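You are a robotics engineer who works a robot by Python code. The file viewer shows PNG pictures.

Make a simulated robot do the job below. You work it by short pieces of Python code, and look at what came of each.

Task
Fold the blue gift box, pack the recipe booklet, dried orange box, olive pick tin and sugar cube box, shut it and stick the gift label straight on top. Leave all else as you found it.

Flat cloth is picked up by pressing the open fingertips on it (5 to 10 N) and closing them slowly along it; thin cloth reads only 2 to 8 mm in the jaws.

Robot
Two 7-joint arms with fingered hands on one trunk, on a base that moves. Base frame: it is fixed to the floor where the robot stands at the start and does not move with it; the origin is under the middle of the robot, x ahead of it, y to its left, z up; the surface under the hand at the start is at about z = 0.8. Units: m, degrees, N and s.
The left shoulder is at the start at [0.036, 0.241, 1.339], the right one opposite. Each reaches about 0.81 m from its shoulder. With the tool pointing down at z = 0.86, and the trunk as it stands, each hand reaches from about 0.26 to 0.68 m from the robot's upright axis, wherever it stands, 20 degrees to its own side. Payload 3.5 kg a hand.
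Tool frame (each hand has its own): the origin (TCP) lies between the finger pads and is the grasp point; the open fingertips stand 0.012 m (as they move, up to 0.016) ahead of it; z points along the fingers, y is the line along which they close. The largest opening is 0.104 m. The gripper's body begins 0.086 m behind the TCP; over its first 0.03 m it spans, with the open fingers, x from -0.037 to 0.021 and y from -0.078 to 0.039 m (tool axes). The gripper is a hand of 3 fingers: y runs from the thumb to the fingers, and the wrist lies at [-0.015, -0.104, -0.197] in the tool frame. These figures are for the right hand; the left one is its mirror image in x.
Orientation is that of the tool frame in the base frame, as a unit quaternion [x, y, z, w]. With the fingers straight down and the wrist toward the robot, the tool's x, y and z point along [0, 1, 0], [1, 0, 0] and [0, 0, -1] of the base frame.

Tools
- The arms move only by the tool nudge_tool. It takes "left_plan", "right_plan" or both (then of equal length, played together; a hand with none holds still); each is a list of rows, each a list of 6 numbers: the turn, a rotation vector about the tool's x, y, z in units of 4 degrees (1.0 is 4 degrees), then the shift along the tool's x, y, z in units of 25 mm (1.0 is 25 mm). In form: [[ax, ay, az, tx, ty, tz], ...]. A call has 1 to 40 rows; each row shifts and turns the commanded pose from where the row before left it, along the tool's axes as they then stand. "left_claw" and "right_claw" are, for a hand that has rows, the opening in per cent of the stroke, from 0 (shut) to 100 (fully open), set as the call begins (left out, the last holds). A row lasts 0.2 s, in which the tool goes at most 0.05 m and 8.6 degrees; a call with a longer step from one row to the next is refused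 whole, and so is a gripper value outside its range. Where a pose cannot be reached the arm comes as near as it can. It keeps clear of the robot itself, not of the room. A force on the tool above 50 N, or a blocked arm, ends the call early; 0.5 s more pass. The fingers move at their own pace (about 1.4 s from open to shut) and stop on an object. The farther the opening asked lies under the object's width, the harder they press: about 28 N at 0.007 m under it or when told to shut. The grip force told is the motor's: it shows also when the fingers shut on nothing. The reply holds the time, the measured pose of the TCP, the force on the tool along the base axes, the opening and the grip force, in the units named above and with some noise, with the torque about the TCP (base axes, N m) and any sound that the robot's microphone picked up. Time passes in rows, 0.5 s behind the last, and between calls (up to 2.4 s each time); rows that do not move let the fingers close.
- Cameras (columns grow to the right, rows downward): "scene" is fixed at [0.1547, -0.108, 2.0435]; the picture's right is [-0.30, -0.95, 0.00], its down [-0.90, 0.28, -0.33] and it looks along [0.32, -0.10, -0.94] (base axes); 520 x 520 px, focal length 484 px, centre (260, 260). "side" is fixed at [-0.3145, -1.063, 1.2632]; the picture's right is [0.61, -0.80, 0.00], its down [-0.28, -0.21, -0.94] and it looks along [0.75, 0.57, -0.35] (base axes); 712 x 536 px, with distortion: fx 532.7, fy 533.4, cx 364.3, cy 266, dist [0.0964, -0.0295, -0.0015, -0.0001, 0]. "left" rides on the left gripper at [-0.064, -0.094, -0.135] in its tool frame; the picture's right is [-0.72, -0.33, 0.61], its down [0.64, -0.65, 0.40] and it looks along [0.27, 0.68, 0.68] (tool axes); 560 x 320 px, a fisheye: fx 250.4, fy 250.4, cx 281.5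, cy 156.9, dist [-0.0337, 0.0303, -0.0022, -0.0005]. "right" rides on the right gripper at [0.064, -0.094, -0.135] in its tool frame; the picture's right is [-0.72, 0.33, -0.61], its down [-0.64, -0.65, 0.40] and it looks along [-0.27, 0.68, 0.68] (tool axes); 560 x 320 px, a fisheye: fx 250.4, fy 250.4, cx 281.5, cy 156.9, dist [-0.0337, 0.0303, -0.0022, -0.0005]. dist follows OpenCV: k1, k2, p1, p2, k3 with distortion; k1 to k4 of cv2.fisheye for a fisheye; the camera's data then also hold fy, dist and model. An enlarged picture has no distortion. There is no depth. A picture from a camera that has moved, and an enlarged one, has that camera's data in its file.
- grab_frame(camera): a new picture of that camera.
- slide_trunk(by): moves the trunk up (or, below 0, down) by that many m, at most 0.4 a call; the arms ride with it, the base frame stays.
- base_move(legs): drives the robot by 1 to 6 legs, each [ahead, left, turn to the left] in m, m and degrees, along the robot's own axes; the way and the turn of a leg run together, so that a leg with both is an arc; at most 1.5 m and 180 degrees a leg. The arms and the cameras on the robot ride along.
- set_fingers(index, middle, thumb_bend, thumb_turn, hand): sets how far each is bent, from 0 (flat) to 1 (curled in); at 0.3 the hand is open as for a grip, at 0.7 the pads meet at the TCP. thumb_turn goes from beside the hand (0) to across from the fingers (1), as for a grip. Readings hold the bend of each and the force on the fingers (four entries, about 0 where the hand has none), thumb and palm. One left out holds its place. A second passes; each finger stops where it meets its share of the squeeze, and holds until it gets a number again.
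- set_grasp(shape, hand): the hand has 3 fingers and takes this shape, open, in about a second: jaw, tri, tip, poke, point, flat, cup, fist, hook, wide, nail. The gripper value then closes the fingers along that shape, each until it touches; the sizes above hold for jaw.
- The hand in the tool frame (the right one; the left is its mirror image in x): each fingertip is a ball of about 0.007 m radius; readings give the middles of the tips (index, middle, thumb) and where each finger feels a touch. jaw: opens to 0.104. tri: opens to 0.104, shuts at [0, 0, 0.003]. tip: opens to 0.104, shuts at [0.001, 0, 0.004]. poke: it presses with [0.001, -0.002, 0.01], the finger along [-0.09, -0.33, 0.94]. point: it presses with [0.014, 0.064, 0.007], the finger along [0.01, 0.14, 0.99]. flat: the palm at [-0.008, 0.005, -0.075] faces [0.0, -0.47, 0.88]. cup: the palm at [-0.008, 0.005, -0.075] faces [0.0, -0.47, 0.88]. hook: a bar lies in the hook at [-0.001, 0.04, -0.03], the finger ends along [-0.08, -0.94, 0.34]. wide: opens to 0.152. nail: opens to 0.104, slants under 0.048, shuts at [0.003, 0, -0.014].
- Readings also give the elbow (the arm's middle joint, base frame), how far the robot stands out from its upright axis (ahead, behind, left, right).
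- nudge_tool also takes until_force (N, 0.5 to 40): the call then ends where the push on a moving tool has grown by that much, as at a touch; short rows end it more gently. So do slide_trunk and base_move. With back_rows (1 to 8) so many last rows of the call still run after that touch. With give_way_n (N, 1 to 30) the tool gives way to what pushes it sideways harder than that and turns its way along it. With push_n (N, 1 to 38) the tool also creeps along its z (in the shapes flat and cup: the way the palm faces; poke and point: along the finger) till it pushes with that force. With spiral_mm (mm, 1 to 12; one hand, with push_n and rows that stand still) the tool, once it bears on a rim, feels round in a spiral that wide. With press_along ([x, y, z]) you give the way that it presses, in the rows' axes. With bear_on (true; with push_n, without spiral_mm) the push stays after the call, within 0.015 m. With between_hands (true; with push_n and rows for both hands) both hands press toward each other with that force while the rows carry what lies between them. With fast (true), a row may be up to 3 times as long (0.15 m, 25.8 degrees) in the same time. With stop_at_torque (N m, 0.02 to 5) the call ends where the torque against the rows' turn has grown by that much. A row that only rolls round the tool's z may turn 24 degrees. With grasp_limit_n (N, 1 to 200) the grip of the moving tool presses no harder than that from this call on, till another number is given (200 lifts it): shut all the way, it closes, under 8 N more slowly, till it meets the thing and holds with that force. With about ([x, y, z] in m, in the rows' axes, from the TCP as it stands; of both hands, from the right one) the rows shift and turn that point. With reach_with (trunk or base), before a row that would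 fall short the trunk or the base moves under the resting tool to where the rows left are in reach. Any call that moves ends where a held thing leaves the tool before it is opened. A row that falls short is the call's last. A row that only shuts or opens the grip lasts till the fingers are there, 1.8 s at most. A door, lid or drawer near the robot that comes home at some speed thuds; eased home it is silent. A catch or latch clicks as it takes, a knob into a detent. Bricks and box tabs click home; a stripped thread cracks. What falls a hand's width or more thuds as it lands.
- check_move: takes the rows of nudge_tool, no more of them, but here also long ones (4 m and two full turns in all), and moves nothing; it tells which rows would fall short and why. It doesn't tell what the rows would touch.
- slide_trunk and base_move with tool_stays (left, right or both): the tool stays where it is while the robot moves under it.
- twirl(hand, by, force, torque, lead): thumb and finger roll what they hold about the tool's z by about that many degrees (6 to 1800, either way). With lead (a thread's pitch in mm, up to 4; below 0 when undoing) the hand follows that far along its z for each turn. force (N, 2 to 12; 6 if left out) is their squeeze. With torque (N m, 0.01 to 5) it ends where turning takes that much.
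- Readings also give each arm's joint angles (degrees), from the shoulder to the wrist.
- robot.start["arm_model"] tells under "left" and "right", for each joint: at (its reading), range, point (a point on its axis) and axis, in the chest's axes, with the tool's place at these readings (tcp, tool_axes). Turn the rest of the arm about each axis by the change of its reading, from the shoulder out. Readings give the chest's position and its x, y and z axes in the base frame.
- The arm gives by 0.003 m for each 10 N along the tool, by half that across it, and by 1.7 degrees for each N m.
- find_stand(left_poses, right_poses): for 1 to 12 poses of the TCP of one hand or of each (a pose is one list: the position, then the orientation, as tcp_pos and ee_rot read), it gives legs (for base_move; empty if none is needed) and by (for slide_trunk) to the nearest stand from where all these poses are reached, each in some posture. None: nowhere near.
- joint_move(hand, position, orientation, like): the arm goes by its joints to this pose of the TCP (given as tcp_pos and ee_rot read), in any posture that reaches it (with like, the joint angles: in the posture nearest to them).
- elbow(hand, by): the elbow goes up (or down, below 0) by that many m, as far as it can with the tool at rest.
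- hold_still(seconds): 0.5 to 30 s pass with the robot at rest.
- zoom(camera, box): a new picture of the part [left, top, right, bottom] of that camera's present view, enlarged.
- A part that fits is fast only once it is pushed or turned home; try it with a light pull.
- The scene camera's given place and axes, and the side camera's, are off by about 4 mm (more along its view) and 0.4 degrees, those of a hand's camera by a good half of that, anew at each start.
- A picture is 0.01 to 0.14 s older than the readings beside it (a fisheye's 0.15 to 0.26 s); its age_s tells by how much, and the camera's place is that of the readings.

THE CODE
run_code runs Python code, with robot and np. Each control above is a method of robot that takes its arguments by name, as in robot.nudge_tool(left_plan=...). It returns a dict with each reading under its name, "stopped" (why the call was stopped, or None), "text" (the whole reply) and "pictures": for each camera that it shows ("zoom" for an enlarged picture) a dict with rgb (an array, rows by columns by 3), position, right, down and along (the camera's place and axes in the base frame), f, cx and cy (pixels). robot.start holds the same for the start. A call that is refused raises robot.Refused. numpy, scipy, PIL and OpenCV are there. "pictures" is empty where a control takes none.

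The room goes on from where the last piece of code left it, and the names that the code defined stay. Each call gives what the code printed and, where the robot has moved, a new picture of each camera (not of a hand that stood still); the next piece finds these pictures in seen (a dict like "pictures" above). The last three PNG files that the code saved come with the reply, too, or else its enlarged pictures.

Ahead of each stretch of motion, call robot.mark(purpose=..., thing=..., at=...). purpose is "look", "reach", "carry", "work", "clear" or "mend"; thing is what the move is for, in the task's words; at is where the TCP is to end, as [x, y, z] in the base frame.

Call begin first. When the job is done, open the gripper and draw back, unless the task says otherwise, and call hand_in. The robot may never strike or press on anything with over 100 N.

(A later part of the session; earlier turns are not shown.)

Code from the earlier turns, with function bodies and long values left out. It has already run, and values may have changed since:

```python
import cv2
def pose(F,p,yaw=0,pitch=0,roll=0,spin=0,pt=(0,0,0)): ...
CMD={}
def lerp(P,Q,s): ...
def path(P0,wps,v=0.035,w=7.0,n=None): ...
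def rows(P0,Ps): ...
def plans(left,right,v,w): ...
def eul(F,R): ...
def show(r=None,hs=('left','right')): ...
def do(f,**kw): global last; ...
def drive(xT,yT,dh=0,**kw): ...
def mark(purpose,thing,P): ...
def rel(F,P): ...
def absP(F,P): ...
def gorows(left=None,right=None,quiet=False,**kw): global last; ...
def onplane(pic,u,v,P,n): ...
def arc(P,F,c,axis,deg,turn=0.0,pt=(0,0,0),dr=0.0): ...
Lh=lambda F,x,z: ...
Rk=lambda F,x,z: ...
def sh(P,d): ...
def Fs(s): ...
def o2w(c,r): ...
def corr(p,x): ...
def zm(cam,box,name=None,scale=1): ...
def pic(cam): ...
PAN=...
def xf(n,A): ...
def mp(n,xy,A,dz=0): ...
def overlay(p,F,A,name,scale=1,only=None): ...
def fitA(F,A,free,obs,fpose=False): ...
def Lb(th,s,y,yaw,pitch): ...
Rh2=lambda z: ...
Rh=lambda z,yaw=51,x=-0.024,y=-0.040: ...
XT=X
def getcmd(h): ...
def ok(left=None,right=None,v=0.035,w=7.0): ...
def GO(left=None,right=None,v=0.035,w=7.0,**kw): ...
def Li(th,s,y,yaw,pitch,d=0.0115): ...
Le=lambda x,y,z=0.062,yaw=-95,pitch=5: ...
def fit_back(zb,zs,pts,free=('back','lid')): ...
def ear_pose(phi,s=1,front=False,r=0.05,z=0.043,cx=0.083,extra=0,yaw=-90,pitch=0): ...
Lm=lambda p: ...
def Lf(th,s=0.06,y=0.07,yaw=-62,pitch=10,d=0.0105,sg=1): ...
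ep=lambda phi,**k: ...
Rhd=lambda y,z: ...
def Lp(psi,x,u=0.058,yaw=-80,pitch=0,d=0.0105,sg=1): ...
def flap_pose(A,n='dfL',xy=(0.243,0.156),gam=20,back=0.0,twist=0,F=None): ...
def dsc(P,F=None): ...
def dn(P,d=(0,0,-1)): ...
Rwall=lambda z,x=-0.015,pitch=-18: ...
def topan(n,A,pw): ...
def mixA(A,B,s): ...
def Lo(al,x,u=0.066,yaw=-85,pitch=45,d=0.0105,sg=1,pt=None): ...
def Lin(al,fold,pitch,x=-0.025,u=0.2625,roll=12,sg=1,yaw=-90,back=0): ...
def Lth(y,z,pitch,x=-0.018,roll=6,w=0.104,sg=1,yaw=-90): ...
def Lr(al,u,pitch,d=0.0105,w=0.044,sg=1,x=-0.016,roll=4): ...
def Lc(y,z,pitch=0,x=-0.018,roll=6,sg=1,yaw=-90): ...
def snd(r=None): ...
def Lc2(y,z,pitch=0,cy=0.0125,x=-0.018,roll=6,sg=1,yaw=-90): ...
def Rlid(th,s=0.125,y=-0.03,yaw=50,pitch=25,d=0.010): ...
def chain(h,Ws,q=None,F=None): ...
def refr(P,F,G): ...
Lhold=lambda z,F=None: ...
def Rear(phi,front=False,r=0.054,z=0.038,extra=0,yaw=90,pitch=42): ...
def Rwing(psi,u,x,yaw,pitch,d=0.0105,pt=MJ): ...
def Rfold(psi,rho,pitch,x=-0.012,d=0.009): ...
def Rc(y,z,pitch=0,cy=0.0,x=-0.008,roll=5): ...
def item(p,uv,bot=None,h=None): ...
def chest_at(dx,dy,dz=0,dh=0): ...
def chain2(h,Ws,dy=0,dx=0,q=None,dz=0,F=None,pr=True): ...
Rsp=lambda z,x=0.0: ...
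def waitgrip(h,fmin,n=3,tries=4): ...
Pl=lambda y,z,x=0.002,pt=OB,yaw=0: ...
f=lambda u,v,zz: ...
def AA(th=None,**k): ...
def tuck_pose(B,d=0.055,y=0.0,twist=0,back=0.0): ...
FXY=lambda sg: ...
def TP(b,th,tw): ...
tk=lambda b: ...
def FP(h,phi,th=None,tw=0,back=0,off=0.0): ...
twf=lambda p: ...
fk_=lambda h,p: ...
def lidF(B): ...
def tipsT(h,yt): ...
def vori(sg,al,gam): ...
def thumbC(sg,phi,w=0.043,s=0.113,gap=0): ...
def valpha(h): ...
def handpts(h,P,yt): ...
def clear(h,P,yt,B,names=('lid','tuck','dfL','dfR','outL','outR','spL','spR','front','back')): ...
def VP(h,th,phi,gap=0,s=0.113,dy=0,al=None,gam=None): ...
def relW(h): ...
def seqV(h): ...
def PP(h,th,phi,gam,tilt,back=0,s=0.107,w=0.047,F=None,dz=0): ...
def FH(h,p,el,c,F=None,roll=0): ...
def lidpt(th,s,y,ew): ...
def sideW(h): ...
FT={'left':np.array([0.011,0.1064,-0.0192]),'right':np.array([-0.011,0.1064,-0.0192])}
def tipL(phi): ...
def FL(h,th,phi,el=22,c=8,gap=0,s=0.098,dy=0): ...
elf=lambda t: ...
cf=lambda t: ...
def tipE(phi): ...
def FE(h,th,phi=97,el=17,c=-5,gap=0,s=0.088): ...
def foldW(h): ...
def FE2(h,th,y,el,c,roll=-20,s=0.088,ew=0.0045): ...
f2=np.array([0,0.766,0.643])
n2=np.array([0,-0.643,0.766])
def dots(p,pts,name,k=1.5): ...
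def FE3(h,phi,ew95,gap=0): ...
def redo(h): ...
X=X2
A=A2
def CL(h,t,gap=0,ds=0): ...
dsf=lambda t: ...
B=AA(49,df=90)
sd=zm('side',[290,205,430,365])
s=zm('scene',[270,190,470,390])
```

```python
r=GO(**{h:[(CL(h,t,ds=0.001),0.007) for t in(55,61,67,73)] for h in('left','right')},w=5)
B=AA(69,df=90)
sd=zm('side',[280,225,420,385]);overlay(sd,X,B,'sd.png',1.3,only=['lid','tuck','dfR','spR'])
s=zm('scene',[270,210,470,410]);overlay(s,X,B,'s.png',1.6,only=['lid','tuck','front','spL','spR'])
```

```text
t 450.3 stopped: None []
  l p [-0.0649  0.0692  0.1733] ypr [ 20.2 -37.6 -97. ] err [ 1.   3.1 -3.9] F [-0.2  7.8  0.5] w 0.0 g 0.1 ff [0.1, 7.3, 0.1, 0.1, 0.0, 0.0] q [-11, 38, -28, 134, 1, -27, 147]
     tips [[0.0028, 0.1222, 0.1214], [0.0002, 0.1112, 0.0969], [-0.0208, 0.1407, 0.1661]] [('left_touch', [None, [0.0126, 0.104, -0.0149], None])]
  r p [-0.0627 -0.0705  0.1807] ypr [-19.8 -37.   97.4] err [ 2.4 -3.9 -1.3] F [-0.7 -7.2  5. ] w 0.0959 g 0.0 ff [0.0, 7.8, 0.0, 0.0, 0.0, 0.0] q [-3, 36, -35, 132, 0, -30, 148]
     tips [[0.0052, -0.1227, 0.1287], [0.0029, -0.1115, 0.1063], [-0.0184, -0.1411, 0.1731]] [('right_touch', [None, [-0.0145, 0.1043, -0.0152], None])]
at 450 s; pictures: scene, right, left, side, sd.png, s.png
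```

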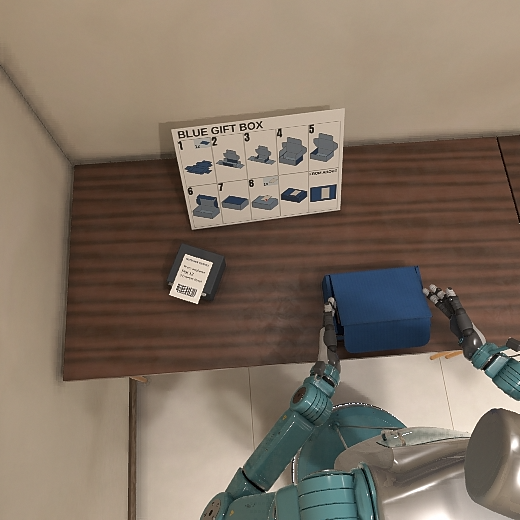

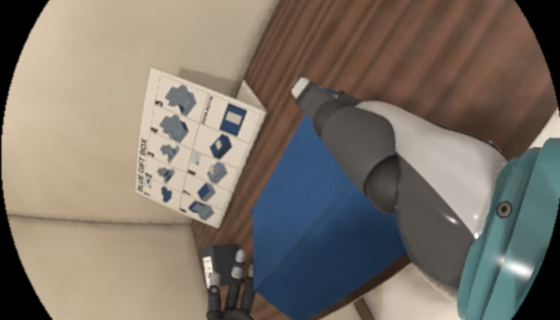

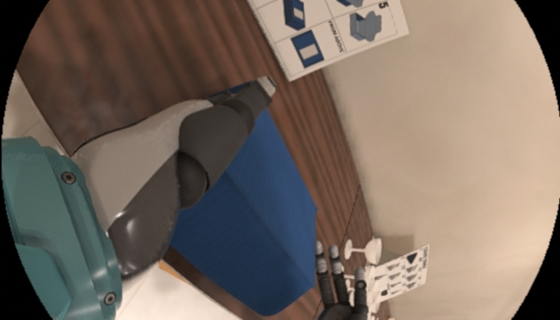

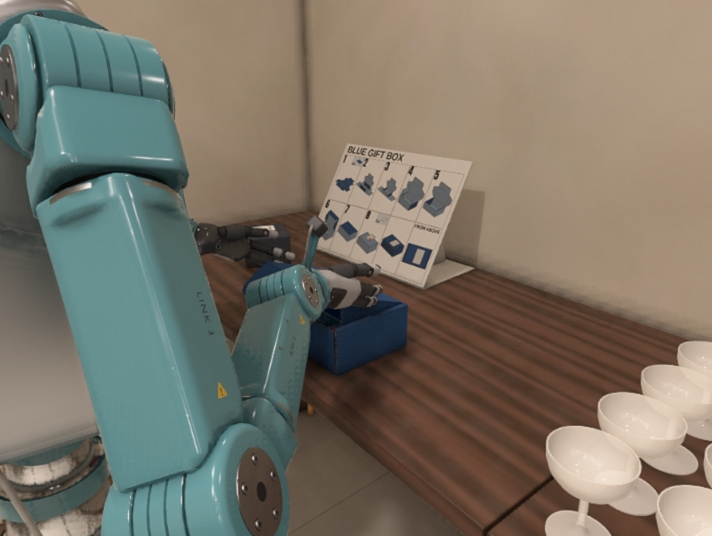

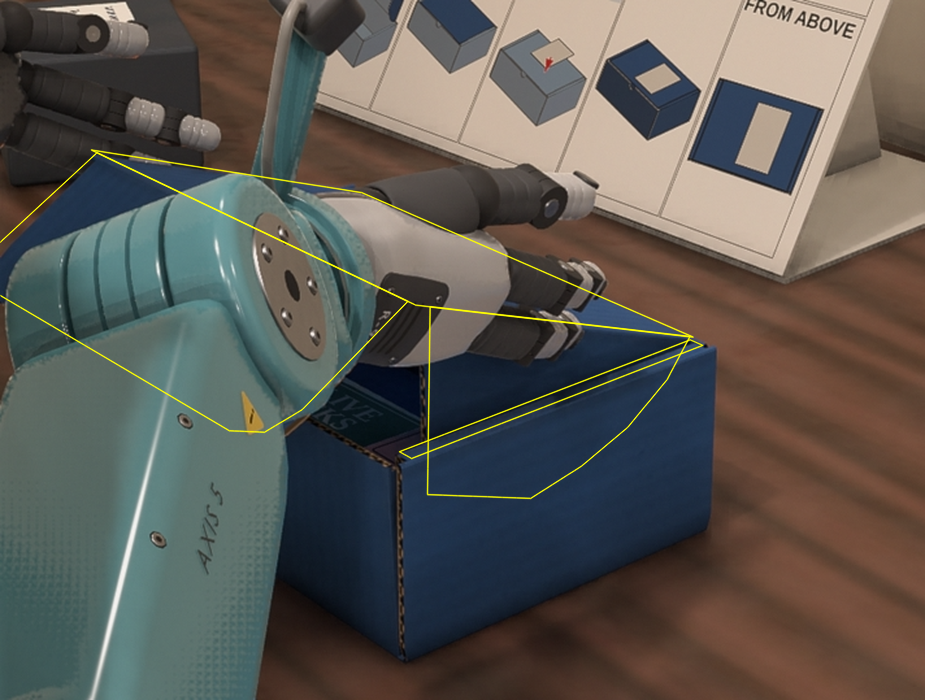

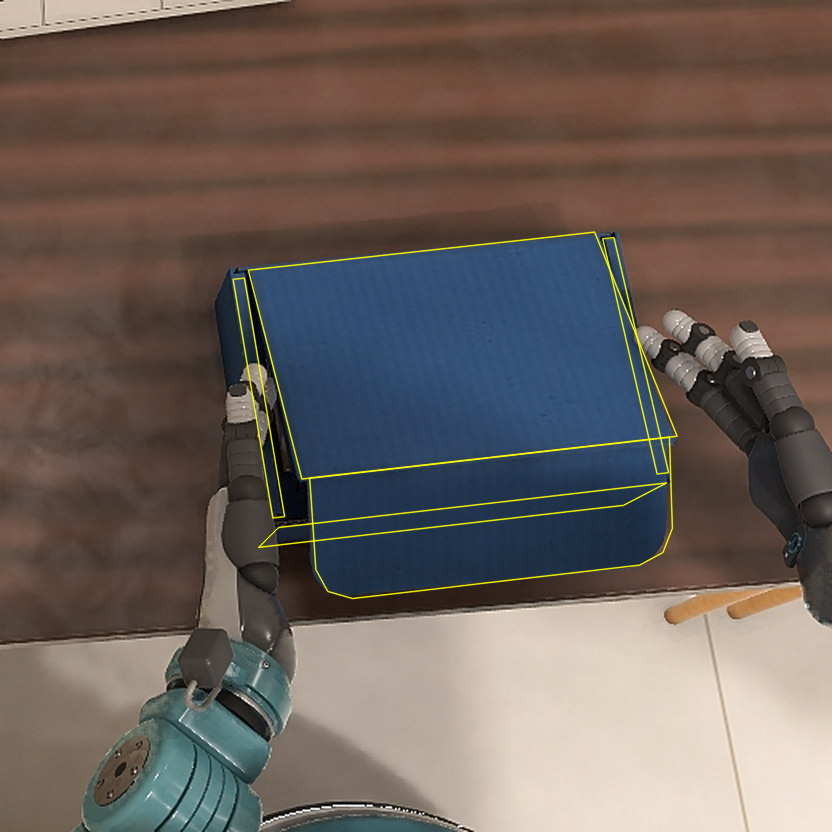

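```python
def FF(h,p,f,n):
    f=np.array(f,float);f/=np.linalg.norm(f);n=np.array(n,float);n-=f*(f@n);n/=np.linalg.norm(n)
    R=np.array([np.cross(f,n),f,n]).T@np.array([np.cross(f2,n2),f2,n2]).T.T
    return X.w(np.array(p)-R@FT[h]),X.R@R
def flatpts(h,P):
    m=-1 if h=='left' else 1;L=[]
    def cap(a,b,r0,r1,n=6):
        for k in np.linspace(0,1,n): L.append(np.r_[np.array(a)*(1-k)+np.array(b)*k,r0*(1-k)+r1*k])
    ti=np.array([0.012*m,0.0965,-0.025]);tm=FT[h];tt=np.array([0.041*m,0.057,-0.047])
    cap(tm,tm-0.085*f2,0.007,0.010);cap(ti,ti-0.075*f2,0.007,0.010);cap(tt,(0.03*m,0.005,-0.085),0.008,0.012);cap((0.03*m,0.005,-0.085),(0.012*m,-0.035,-0.105),0.016,0.022)
    cap(tm-0.095*f2+[0.011*m,0,0],(-0.012*m,-0.06,-0.16),0.022,0.032);cap((-0.012*m,-0.07,-0.165),(-0.015*m,-0.104,-0.197),0.04,0.048);cap((0.064*m,-0.094,-0.135),(0.02*m,-0.08,-0.16),0.02,0.01)
    L=np.array(L);return np.array([X.l(q) for q in P[0]+L[:,:3]@P[1].T]),L[:,3]
def clear2(pr,B,names=('lid','tuck','dfL','dfR','outL','outR','spL','spR','front','back'),lim=22):
    pts,rad=pr;out={}
    for n in names:
        Rm,t=xf(n,B);q=(pts-t)@Rm;poly=(np.array(PAN[n][3])*1000).astype(np.float32)
        d2=np.array([max(0,-cv2.pointPolygonTest(poly,(float(a*1000),float(b*1000)),True))/1000 for a,b in q[:,:2]])
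        d=np.hypot(d2,np.maximum(0,np.abs(q[:,2])-0.0015))-rad;i=d.argmin();out[n]=(round(d[i]*1000),int(i))
    return {k:v for k,v in out.items() if v[0]<lim}
def gapAB(a,b): return round(1000*(np.linalg.norm(a[0][:,None]-b[0][None],axis=2)-a[1][:,None]-b[1][None]).min())
BS=lambda g:FF('left',[0.091+g,0.0,0.056],[0.10,-0.70,-0.70],[-1,0,0])
YJ=0.035
def TK(th,b,d=0.045,gap=0,fg=0,y=0.008,al=None):
    Rm,o=lidF(AA(th));be=np.radians(b);t=0.008+gap
    T_=np.array([0.152+d*np.cos(be)+t*np.sin(be),y,d*np.sin(be)-t*np.cos(be)])
    a=np.arcsin((T_[2]+0.008+fg)/(2*YJ));yv=np.array([-np.cos(a),0,-np.sin(a)]);z=np.array([-np.sin(a),0,np.cos(a)]);R=np.array([np.cross(yv,z),yv,z]).T
    return X.w(o+Rm@(T_-R@[0,-YJ-0.0005,0.0035])),X.R@Rm@R
for th,b in[(42,51),(54,51),(54,80),(54,112),(69,110)]:
    P=TK(th,b);print(th,b,eul(X,P[1]),X.l(P[0]).round(3),clear2(handpts('right',P,YJ),AA(th,tuck=b,df=90)),gapAB(handpts('right',P,YJ),flatpts('left',BS(0))))
chain('right',[TK(42,51,gap=0.03,fg=0.03),TK(54,51),TK(54,112),TK(69,110)],F=XT,q=np.array([40,35,-50,120,20,-90,60.]))
chain('left',[BS(0.02),BS(0)],F=XT,q=np.array([40,45,-50,100,60,-60,60.]))
print(clear2(flatpts('left',BS(0)),AA(42,df=90)),clear2(flatpts('left',BS(0)),AA(33,df=90)),X.l(BS(0)[0]+BS(0)[1]@[-0.064,-0.094,-0.135]))
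```

```text
42 51 [  0.  -15.2  -0. ] [-0.033  0.008  0.194] {'lid': (-1, 0), 'tuck': (0, 30)} 49
54 51 [ 0.  -3.2  0. ] [-0.054  0.008  0.168] {'lid': (-1, 15), 'tuck': (0, 30)} 62
54 80 [-0.  10.7  0. ] [-0.047  0.008  0.155] {'lid': (0, 0), 'tuck': (0, 30)} 62
54 112 [ 0.  12.9  0. ] [-0.029  0.008  0.14 ] {'lid': (0, 15), 'tuck': (-1, 30)} 45
69 110 [ 0.  28.2  0. ] [-0.042  0.008  0.11 ] {'lid': (0, 0), 'tuck': (-1, 30), 'front': (5, 30)} 66
[0.05  0.145 0.231] [  71.    6.  -67.  113.   35. -115.   79.] 0.0 0.0 [[-0.03, -0.13, 0.32], [-0.04, 0.13, 0.43]]
[0.031 0.144 0.168] [  64.    9.  -75.  115.   28. -110.   83.] 0.0 0.0 [[-0.05, -0.14, 0.28], [-0.06, 0.13, 0.37]]
[0.056 0.145 0.14 ] [  63.   11.  -87.  116.    8. -104.   88.] 0.0 0.0 [[-0.06, -0.15, 0.27], [-0.09, 0.12, 0.31]]
[0.042 0.145 0.11 ] [  60.   10. -102.  115.  -14. -105.   97.] 0.0 0.0 [[-0.07, -0.15, 0.25], [-0.14, 0.12, 0.23]]
[0.105 0.174 0.107] [ 52.  21. -45.  68.  87. -79.  24.] 0.0 0.0 [[-0.1, 0.45, 0.25], [0.16, 0.34, 0.25]]
[0.085 0.173 0.107] [ 49.  24. -45.  75.  86. -78.  27.] 0.0 0.0 [[-0.11, 0.46, 0.24], [0.14, 0.34, 0.25]]
{'lid': (-1, 2), 'back': (-1, 2)} {'lid': (-1, 2), 'dfL': (12, 23), 'back': (-1, 2)} [0.02813749 0.10448245 0.26657021]
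at 450 s; pictures: none, as the robot has not moved
```

```python
print(A)
p1=zm('scene',[270,210,470,410],'s.png',1.6)
p2=zm('side',[280,225,420,385],'d.png',1.3)
```

```text
{'rock': 0, 'back': np.float64(89.11104708850834), 'lid': np.float64(10.151444223296343), 'dfL': np.float64(94.81733834282444), 'beL': 90, 'beR': 90, 'front': np.float64(88.67076146610691), 'feL': 90, 'outL': 90, 'spL': 90, 'inL': 90, 'dfR': np.float64(94.81733834282444), 'feR': 90, 'outR': 90, 'spR': 90, 'inR': 90, 'tuck': 51, 'df': 97}
at 450 s; pictures: s.png, d.png
```

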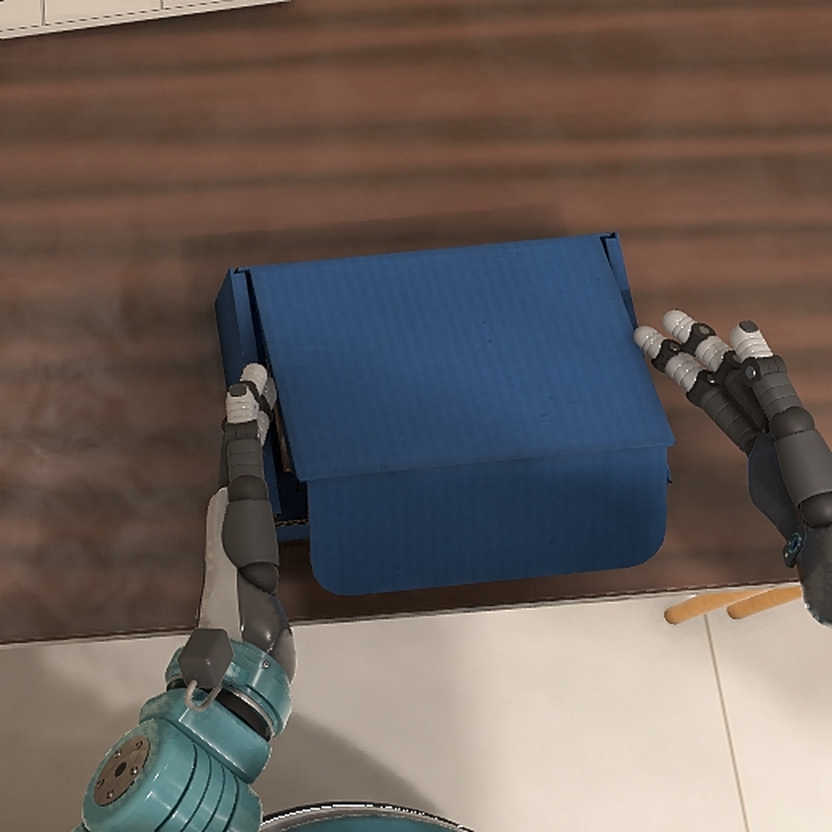

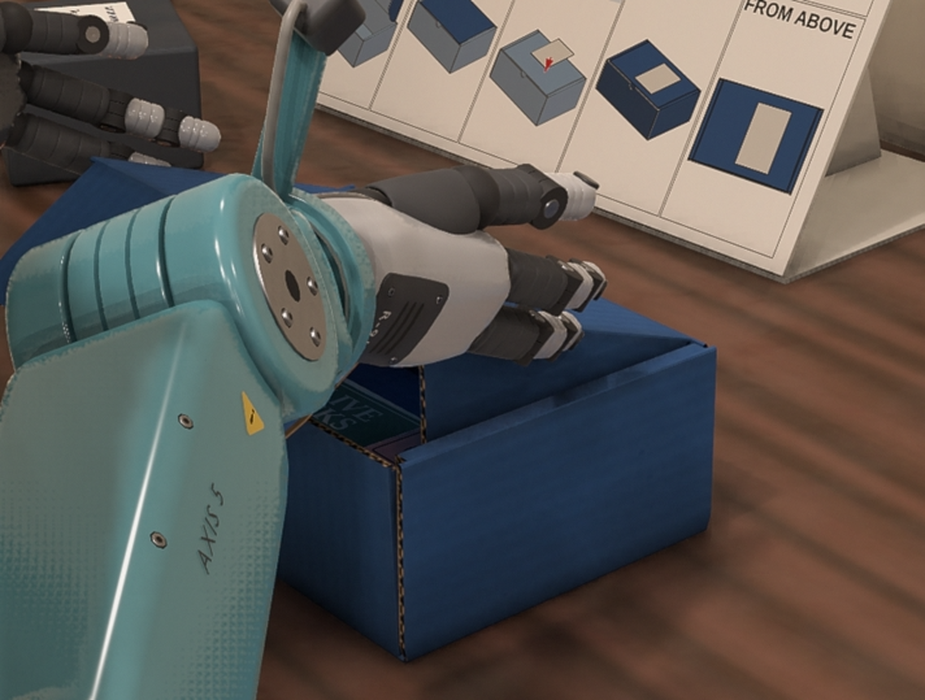

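```python
print({k:(v[0],np.round(v[3],3).tolist()) for k,v in PAN.items() if k in('lid','tuck','dfL','front','back')})
print(FT,f2,n2,YJ)
show()
```

```text
{'front': ('base', [[-0.078, 0.116], [-0.158, 0.116], [-0.158, -0.116], [-0.078, -0.116]]), 'back': ('base', [[0.078, 0.116], [0.157, 0.116], [0.157, -0.116], [0.078, -0.116]]), 'lid': ('back', [[0.157, 0.108], [0.309, 0.108], [0.309, -0.108], [0.157, -0.108]]), 'tuck': ('lid', [[0.309, 0.104], [0.364, 0.104], [0.378, 0.098], [0.384, 0.084], [0.384, -0.084], [0.378, -0.098], [0.364, -0.104], [0.309, -0.104]]), 'dfL': ('lid', [[0.159, 0.108], [0.165, 0.127], [0.18, 0.148], [0.2, 0.165], [0.223, 0.179], [0.278, 0.179], [0.302, 0.108]])}
{'left': array([ 0.011 ,  0.1064, -0.0192]), 'right': array([-0.011 ,  0.1064, -0.0192])} [0.    0.766 0.643] [ 0.    -0.643  0.766] 0.035
t 450.3 stopped: None []
  l p [-0.0649  0.0692  0.1733] ypr [ 20.2 -37.6 -97. ] err [ 1.   3.1 -3.9] F [-0.2  7.8  0.5] w 0.0 g 0.1 ff [0.1, 7.3, 0.1, 0.1, 0.0, 0.0] q [-11, 38, -28, 134, 1, -27, 147]
     tips [[0.0028, 0.1222, 0.1214], [0.0002, 0.1112, 0.0969], [-0.0208, 0.1407, 0.1661]] [('left_touch', [None, [0.0126, 0.104, -0.0149], None])]
  r p [-0.0627 -0.0705  0.1807] ypr [-19.8 -37.   97.4] err [ 2.4 -3.9 -1.3] F [-0.7 -7.2  5. ] w 0.0959 g 0.0 ff [0.0, 7.8, 0.0, 0.0, 0.0, 0.0] q [-3, 36, -35, 132, 0, -30, 148]
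     tips [[0.0052, -0.1227, 0.1287], [0.0029, -0.1115, 0.1063], [-0.0184, -0.1411, 0.1731]] [('right_touch', [None, [-0.0145, 0.1043, -0.0152], None])]
at 450 s; pictures: none, as the robot has not moved
```

```python
mark('clear','blue gift box lid',CL('right',54,gap=0.03))
W={h:[(CL(h,63,ds=0.001),0.012),(CL(h,54,gap=0.001),0.012),(CL(h,51,gap=0.009),0.008),(CL(h,51,gap=0.03),0.015)] for h in('left','right')}
r=GO(left=W['left'],right=W['right'],v=0.012,w=4);snd()
p1=zm('scene',[270,210,470,410],'s.png',1.6)
p2=zm('side',[280,225,420,385],'d.png',1.3)
```

```text
t 451.9 stopped: None []
  l p [-0.0556  0.0876  0.1978] ypr [ 22.6 -33.4 -98.2] err [-1.1 -1.  -0.1] F [-0.   0.6  0.5] w 0.0 g 0.0 ff [0.0, 0.1, 0.0, 0.0, 0.2, 0.1] q [-14, 36, -23, 136, -1, -27, 146]
     tips [[0.0128, 0.1449, 0.1516], [0.0123, 0.1348, 0.1282], [-0.0151, 0.1614, 0.1945]] []
  r p [-0.0501 -0.0884  0.2018] ypr [-22.7 -33.   98.2] err [ 1.8  0.7 -0.2] F [-0.1  0.1  0.1] w 0.0959 g 0.1 ff [0.1, 0.0, 0.1, 0.0, 0.0, 0.1] q [-5, 36, -31, 134, -2, -30, 148]
     tips [[0.0179, -0.1453, 0.1553], [0.018, -0.136, 0.1332], [-0.0097, -0.1615, 0.1982]] []
{} []
at 452 s; pictures: scene, right, left, side, s.png, d.png
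```

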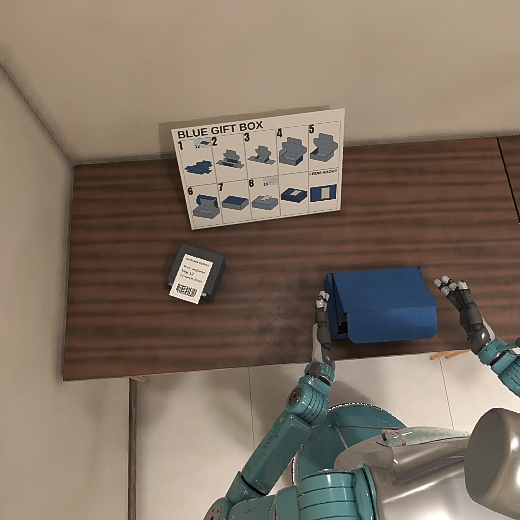

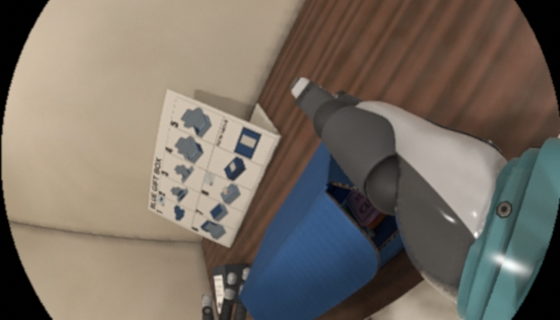

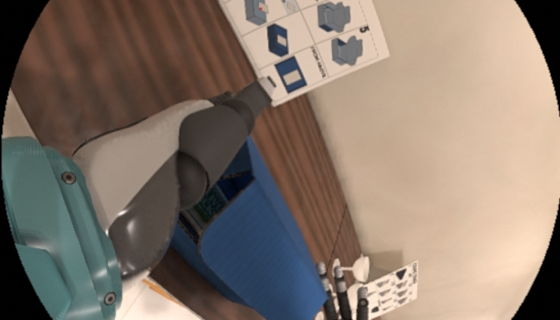

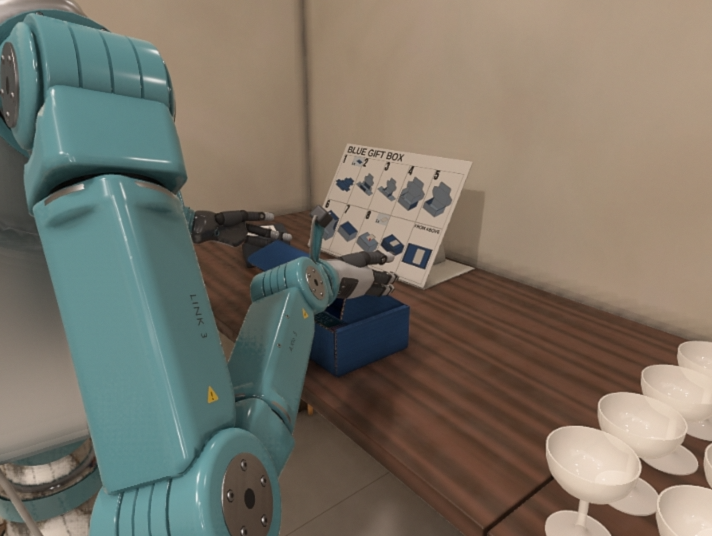

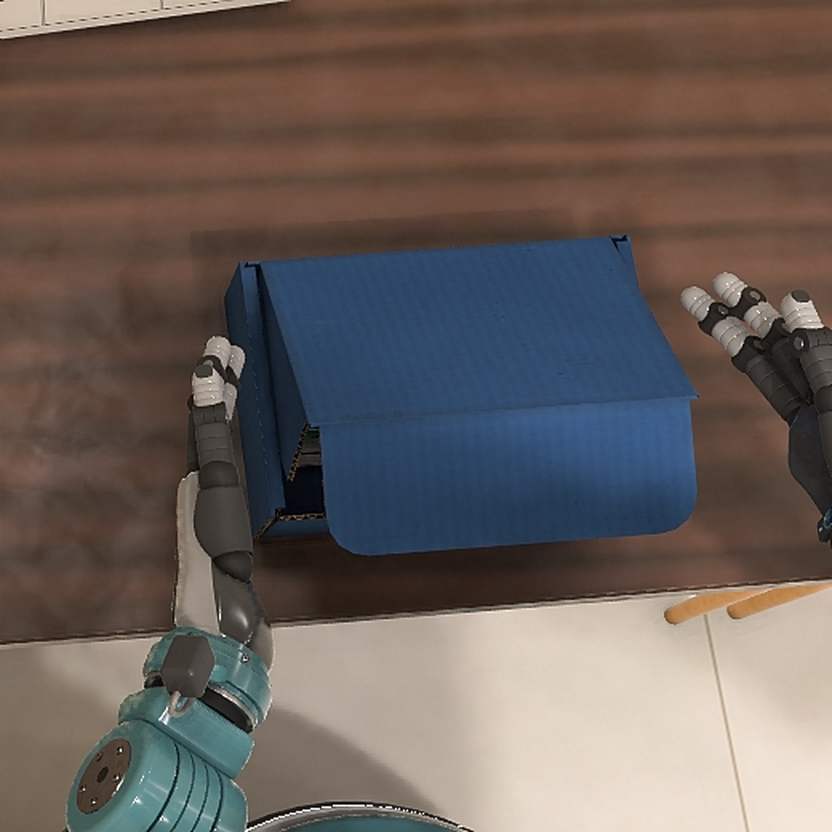

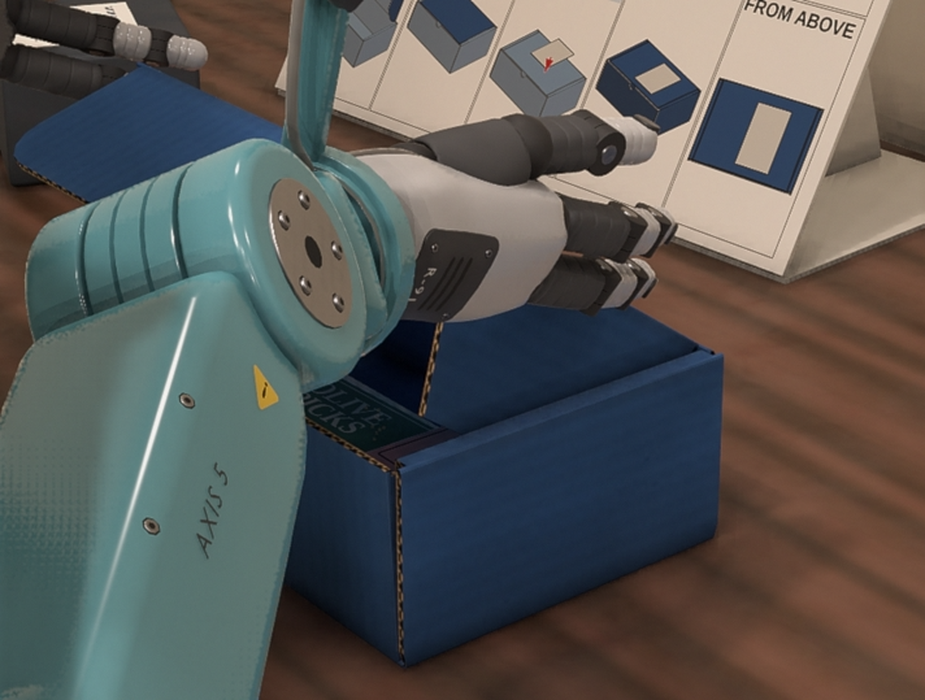

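```python
print({k:(v[0],np.round(v[3],3).tolist()) for k,v in PAN.items() if k in('outL','outR','spL','spR')})
obs=[(p1,1.6,'lid',(0.309,0.108),(306,424)),(p1,1.6,'lid',(0.309,-0.108),(698,397)),(p1,1.6,'lid',(0.157,0.108),(261,263)),(p1,1.6,'lid',(0.157,-0.108),(611,238)),
(p2,1.3,'lid',(0.309,0.108),(141,66)),(p2,1.3,'lid',(0.157,-0.108),(697,346)),(p1,1.6,'tuck',(0.384,0.084),(361,555)),(p1,1.6,'tuck',(0.384,-0.084),(660,535)),(p2,1.3,'tuck',(0.384,0.084),(18,166))]
print(np.array(PAN['outR'][3]))
X2,B=fitA(X,AA(55),['lid','tuck'],obs,True)
overlay(p1,X2,B,'s.png',1.6,only=['lid','tuck','outL','outR','front','dfL']);overlay(p2,X2,B,'d.png',1.3,only=['lid','tuck','outR','front','dfR'])
print(XT.l(X2.w([0,0,0])),X2.deg-XT.deg)
```

```text
{'outL': ('base', [[0.079, 0.119], [0.079, 0.2], [-0.079, 0.2], [-0.079, 0.119]]), 'spL': ('outL', [[0.074, 0.2], [0.074, 0.206], [-0.074, 0.206], [-0.074, 0.2]]), 'outR': ('base', [[0.079, -0.119], [0.079, -0.2], [-0.079, -0.2], [-0.079, -0.119]]), 'spR': ('outR', [[0.074, -0.2], [0.074, -0.206], [-0.074, -0.206], [-0.074, -0.2]])}
[[ 0.079  -0.119 ]
 [ 0.079  -0.1995]
 [-0.079  -0.1995]
 [-0.079  -0.119 ]]
{'lid': np.float64(55.1), 'tuck': np.float64(54.8)} [-0.  -4.9 -2.8] res mm [2.3 1.4 1.7 1.5 1.9 0.3 0.3 0.7 0.8]
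[0.08456957 0.13332997 0.        ] -0.6751761025849223
at 452 s; pictures: s.png, d.png
```

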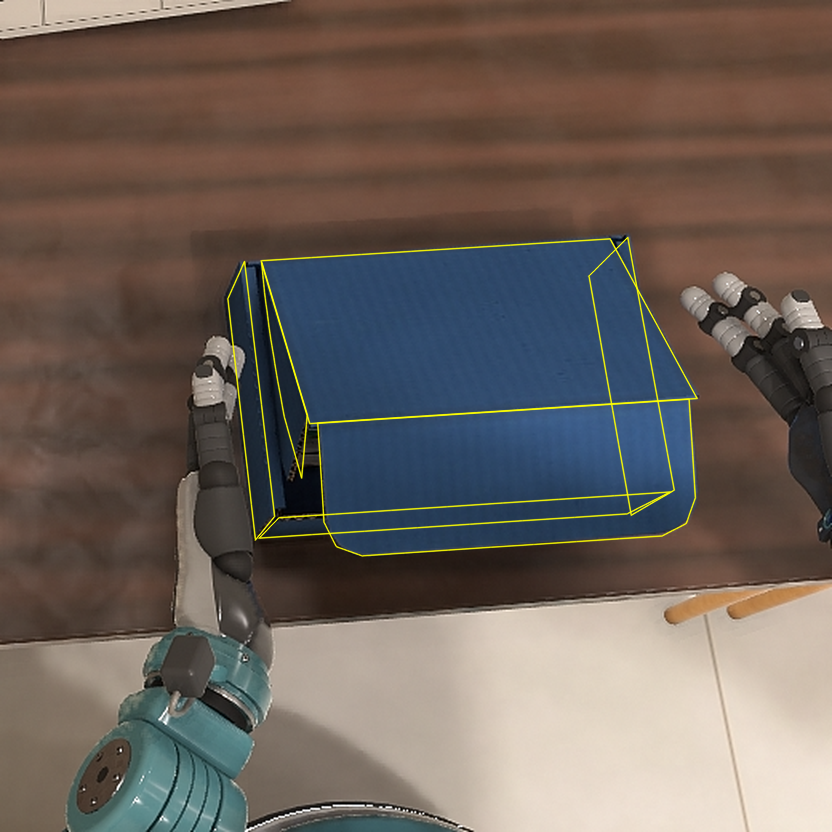

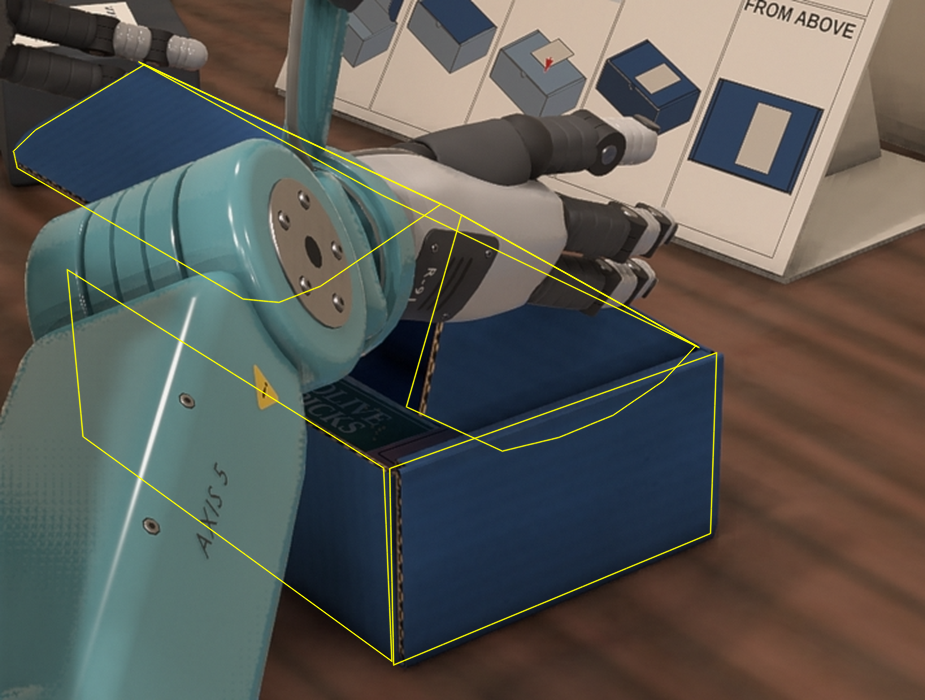

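```python
X=FR=X2;A['tuck']=55;A['dfL']=A['dfR']=91
p3=zm('scene',[325,295,375,345],'s.png',1.6)
p4=zm('left',[160,140,300,280],'l.png',1.3)
p5=zm('right',[300,160,420,280],'r.png',1.3)
```

```text
at 452 s; pictures: s.png, l.png, r.png
```

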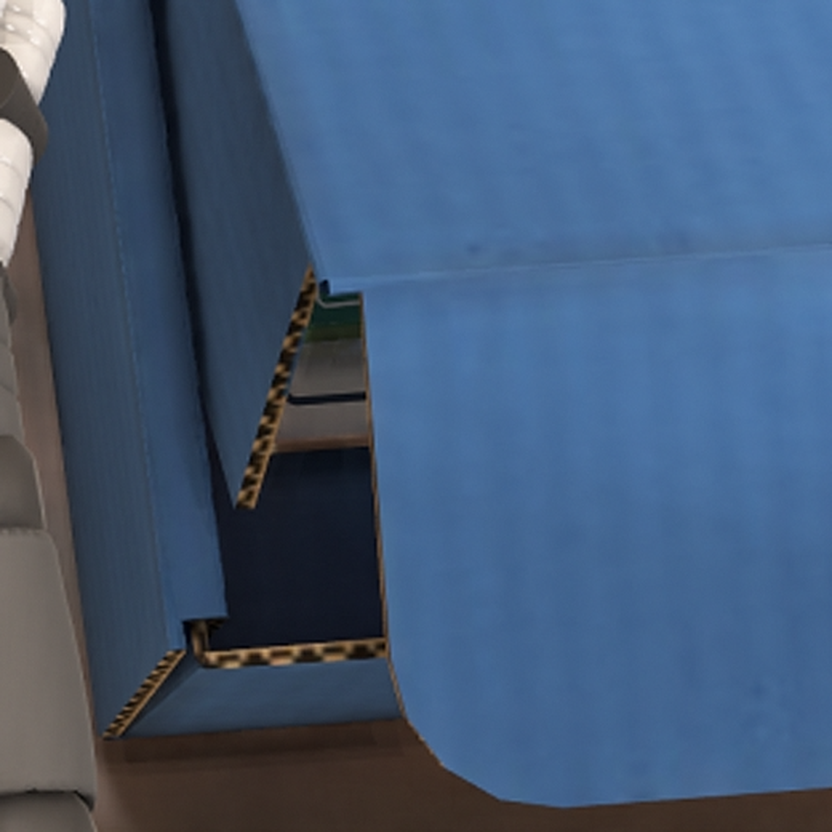

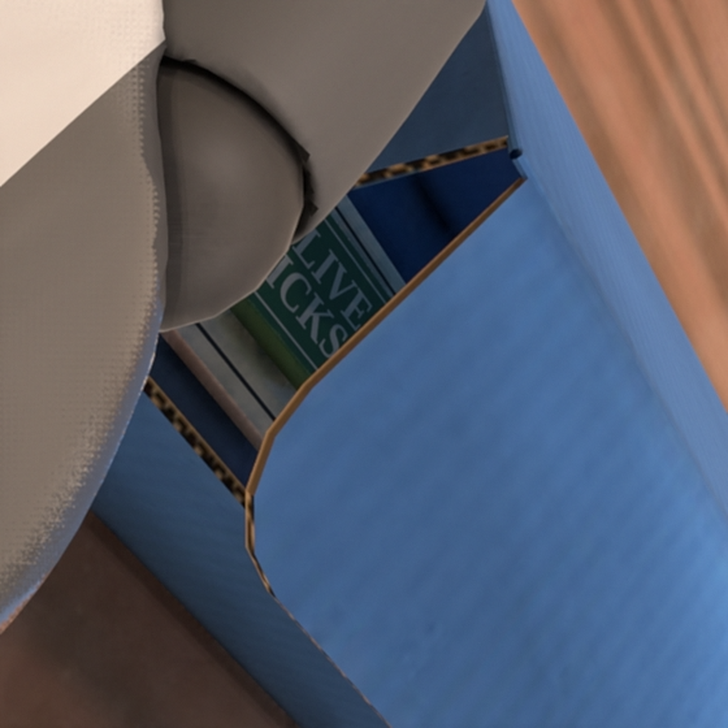

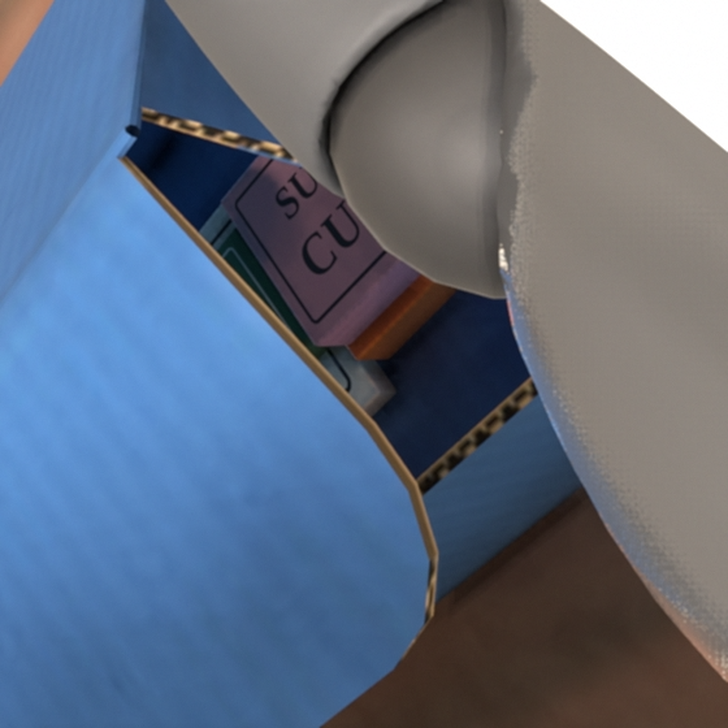

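```python
B=AA(54.2)
def tipP(h,P): return X.l(P[0]+P[1]@FT[h])
def atT(h,p,R): return X.w(p)-R@FT[h],R
L0=CMD['left'];Le=BS(0.02)
LW=[atT('left',[0.065,0.158,0.13],lerp(L0,Le,0.3)[1]),atT('left',[0.12,0.10,0.105],lerp(L0,Le,0.7)[1]),BS(0.018),BS(0.002)]
for P in path(L0,LW,0.02,7): print(tipP('left',P).round(3),clear2(flatpts('left',P),B))
chain('left',LW)
print()
for P in [TK(54,55,gap=0.03,fg=0.03),TK(54,55),TK(54,80),TK(54,112),TK(69,110)]:
    print(X.l(P[0]).round(3),eul(X,P[1]))
q=chain('right',[TK(54,55,gap=0.03,fg=0.03),TK(54,55),TK(54,80),TK(54,112),TK(69,110)])
```

```text
[0.022 0.147 0.129] {}
[0.036 0.151 0.13 ] {}
[0.05  0.155 0.13 ] {}
[0.064 0.158 0.13 ] {}
[0.075 0.149 0.127] {}
[0.086 0.139 0.122] {}
[0.097 0.128 0.118] {}
[0.106 0.118 0.113] {}
[0.115 0.107 0.108] {}
[0.12  0.091 0.101] {}
[0.118 0.069 0.091] {}
[0.116 0.047 0.08 ] {}
[0.113 0.025 0.069] {'lid': (20, 2), 'back': (20, 2)}
[0.11  0.003 0.058] {'lid': (18, 2), 'back': (17, 2)}
[ 0.093 -0.     0.056] {'lid': (2, 2), 'back': (1, 2)}
[-0.021  0.126  0.188] [  5.  51. -20. 120.  80. -29.  74.] 0.0 0.0 [[-0.38, 0.45, 0.24], [-0.14, 0.31, 0.24]]
[0.023 0.106 0.155] [ 38.  37. -32.  87.  95. -67.  37.] 0.0 0.0 [[-0.25, 0.39, 0.24], [0.01, 0.3, 0.26]]
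[0.019 0.035 0.107] [ 54.  20. -46.  65.  88. -80.  21.] 0.0 0.0 [[-0.18, 0.31, 0.25], [0.08, 0.2, 0.25]]
[0.003 0.035 0.107] [ 51.  22. -46.  71.  87. -79.  24.] 0.0 0.0 [[-0.19, 0.32, 0.25], [0.07, 0.2, 0.25]]

[-0.065  0.008  0.203] [ 0.  13.3 -0. ]
[-0.053  0.008  0.166] [-0.  -0.9 -0. ]
[-0.047  0.008  0.155] [ 0.  10.7  0. ]
[-0.029  0.008  0.14 ] [ 0.  12.9 -0. ]
[-0.042  0.008  0.11 ] [-0.  28.2 -0. ]
[-0.065  0.008  0.203] [  81.    7.  -93.  125.   27. -115.  106.] 0.0 0.0 [[-0.1, -0.26, 0.36], [-0.21, -0.01, 0.37]]
[-0.053  0.008  0.166] [  78.   10.  -88.  116.   37. -105.   99.] 0.0 0.0 [[-0.11, -0.28, 0.34], [-0.15, -0.01, 0.37]]
[-0.047  0.008  0.155] [  77.    9.  -97.  119.   23. -107.  104.] 0.0 0.0 [[-0.11, -0.28, 0.34], [-0.19, -0.01, 0.33]]
[-0.029  0.008  0.14 ] [  77.    9.  -99.  115.   20. -103.  104.] 0.0 0.0 [[-0.11, -0.28, 0.33], [-0.17, -0.01, 0.31]]
[-0.042  0.008  0.11 ] [  72.    5. -113.  114.   -1. -110.  113.] 0.0 0.0 [[-0.12, -0.26, 0.3], [-0.23, -0.01, 0.23]]
at 452 s; pictures: none, as the robot has not moved
```

```python
R0_=CMD['right']
PRE=pose(X,[-0.052,-0.005,0.215],yaw=0,pitch=4)
mid=lerp(R0_,PRE,0.45);mid=sh(mid,X.R@[0.005,-0.012,0.03])
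RW=[mid,PRE]
for P in path(R0_,RW,0.02,7): print(X.l(P[0]).round(3),tipP('right',P).round(3),clear2(flatpts('right',P),B,lim=35))
chain('right',path(R0_,RW,0.04,21))
print(clear('right',PRE,0.06,B),clear('right',PRE,0.02,B))
print(ok(left=LW,right=RW))
```

```text
[-0.047 -0.083  0.207] [ 0.026 -0.132  0.143] {'lid': (22, 0), 'dfR': (22, 0)}
[-0.047 -0.08   0.212] [ 0.029 -0.132  0.155] {'lid': (30, 0), 'dfR': (31, 0)}
[-0.047 -0.076  0.217] [ 0.033 -0.131  0.167] {}
[-0.046 -0.073  0.222] [ 0.036 -0.129  0.179] {}
[-0.046 -0.069  0.227] [ 0.04  -0.127  0.191] {}
[-0.045 -0.066  0.232] [ 0.043 -0.123  0.203] {}
[-0.045 -0.063  0.237] [ 0.046 -0.118  0.215] {}
[-0.045 -0.057  0.236] [ 0.048 -0.111  0.221] {}
[-0.046 -0.05   0.233] [ 0.049 -0.101  0.226] {}
[-0.047 -0.044  0.231] [ 0.051 -0.091  0.23 ] {}
[-0.048 -0.037  0.228] [ 0.052 -0.08   0.233] {}
[-0.049 -0.031  0.225] [ 0.053 -0.068  0.236] {}
[-0.05  -0.024  0.223] [ 0.053 -0.056  0.239] {}
[-0.05  -0.018  0.22 ] [ 0.053 -0.043  0.24 ] {}
[-0.051 -0.011  0.218] [ 0.053 -0.03   0.241] {}
[-0.052 -0.005  0.215] [ 0.053 -0.016  0.242] {}
[-0.047 -0.078  0.215] [ 10.  43. -37. 140.   7. -47. 137.] 0.0 0.0 [[-0.35, -0.45, 0.2], [-0.2, -0.23, 0.28]]
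[-0.045 -0.068  0.229] [ 26.  43. -44. 143.  18. -66. 125.] 0.0 0.0 [[-0.29, -0.45, 0.22], [-0.19, -0.21, 0.33]]
[-0.045 -0.057  0.236] [ 41.  37. -50. 142.  24. -84. 114.] 0.0 0.0 [[-0.23, -0.42, 0.24], [-0.17, -0.18, 0.37]]
[-0.048 -0.039  0.229] [ 53.  28. -59. 138.  26. -99. 104.] 0.0 0.0 [[-0.18, -0.38, 0.26], [-0.17, -0.13, 0.39]]
[-0.05  -0.022  0.222] [  63.   19.  -67.  131.   27. -110.   96.] 0.0 0.0 [[-0.14, -0.33, 0.28], [-0.17, -0.08, 0.4]]
[-0.052 -0.005  0.215] [  74.   10.  -79.  122.   32. -115.   92.] 0.0 0.0 [[-0.11, -0.28, 0.33], [-0.17, -0.02, 0.4]]
{} {}
True
at 452 s; pictures: scene, side
```

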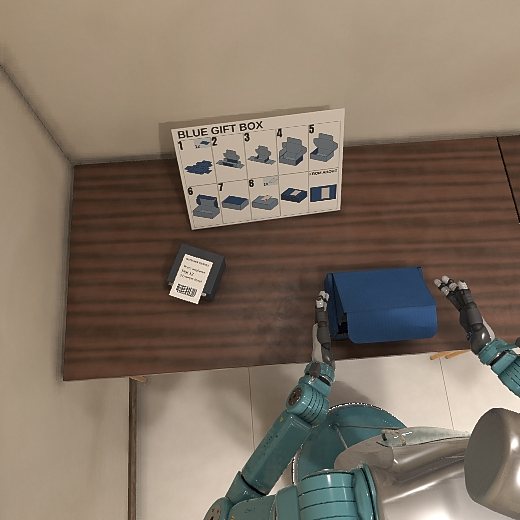

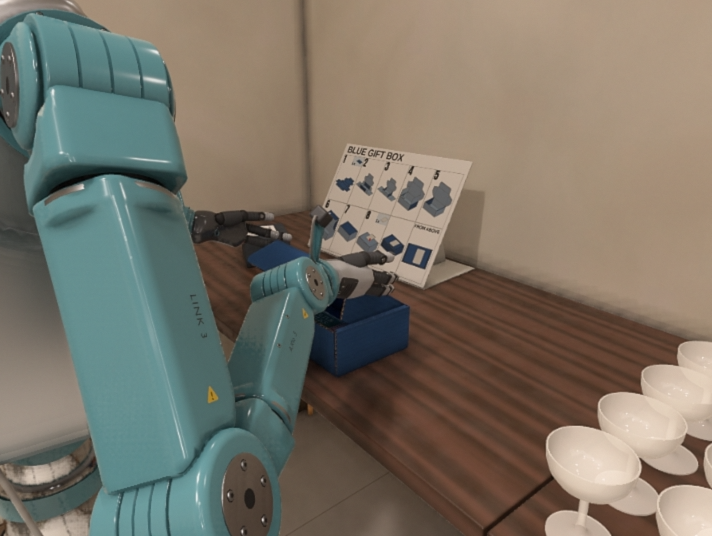

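```python
def gap2(a,b):
    d=np.linalg.norm(a[0][:,None]-b[0][None],axis=2)-a[1][:,None]-b[1][None];return round(d.min()*1000)
PRE=pose(X,[-0.05,-0.012,0.21],yaw=0,pitch=0)
RW=[mid,PRE]
la=flatpts('left',BS(0.002))
g=[gap2(la,handpts('right',P,0.035)) for P in [PRE,TK(54,55),TK(54,112),TK(69,110)]]+[gap2(la,flatpts('right',PRE))]
d=plans(LW,RW,0.035,7.0)
g2=min(gap2(flatpts('left',a),flatpts('right',b)) for a,b in zip(d['left'],d['right']))
print(g,g2,clear('right',PRE,0.06,B),clear('right',PRE,0.01,B))
assert min(g)>15 and g2>15
mark('reach','blue gift box (stop behind it, and its tuck flap)',PRE)
LW[-1]=(BS(0.002),0.008)
r=GO(left=LW,right=RW,v=0.035,w=8)
do(robot.set_grasp,shape='jaw',hand='right')
show()
p1=zm('scene',[270,210,470,410],'s.png',1.6)
p2=zm('side',[280,225,420,385],'d.png',1.3)
```

```text
[85, 64, 47, 68, 52] 52 {} {}
t 456.0 stopped: None []
  l p [0.0034 0.0336 0.1059] ypr [-34.7 -29.4 -54.5] err [ 0.1 -1.4 -0.6] F [-0.3  0.4  0.9] w 0.0 g 0.0 ff [0.1, 0.0, 0.1, 0.0, 0.1, 0.0] q [100, 18, -142, 71, 5, 43, 163]
     tips [[0.09, -0.0101, 0.0797], [0.0926, -0.0015, 0.0559], [0.0769, 0.0008, 0.1308]] []
  r p [-0.0504 -0.011   0.2084] ypr [ 0.2  0.1 -0.1] err [-0.4  1.  -1.6] F [ 0.6 -0.9  1. ] w 0.0959 g 0.1 ff [0.0, 0.0, 0.0, 0.0, 0.1, 0.1] q [76, 12, -80, 121, 38, -111, 94]
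     tips [[0.0459, 0.0001, 0.2335], [0.0543, -0.0224, 0.2276], [0.0063, 0.0289, 0.2551]] []
t 456.9 stopped: None []
  l p [0.0034 0.0335 0.1059] ypr [-34.7 -29.4 -54.5] err [ 0.1 -1.5 -0.6] F [-0.3 -0.4  0.6] w 0.0 g 0.0 ff [0.1, 0.0, 0.0, 0.1, 0.0, 0.0] q [100, 18, -142, 71, 5, 43, 163]
     tips [[0.09, -0.0102, 0.0797], [0.0926, -0.0015, 0.0559], [0.0769, 0.0007, 0.1308]] []
  r p [-0.0505 -0.011   0.2084] ypr [ 0.2  0.1 -0.1] err [-0.5  1.  -1.6] F [-1.1 -0.2 -0.8] w 0.0974 g 0.1 ff [0.1, 0.0, 0.0, 0.0, 0.0, 0.1] q [76, 12, -80, 121, 38, -111, 94]
     tips [[0.0098, -0.0053, 0.2067], [0.0111, -0.0216, 0.2045], [-0.1026, -0.0025, 0.2043]] []
at 457 s; pictures: scene, right, left, side, s.png, d.png
```

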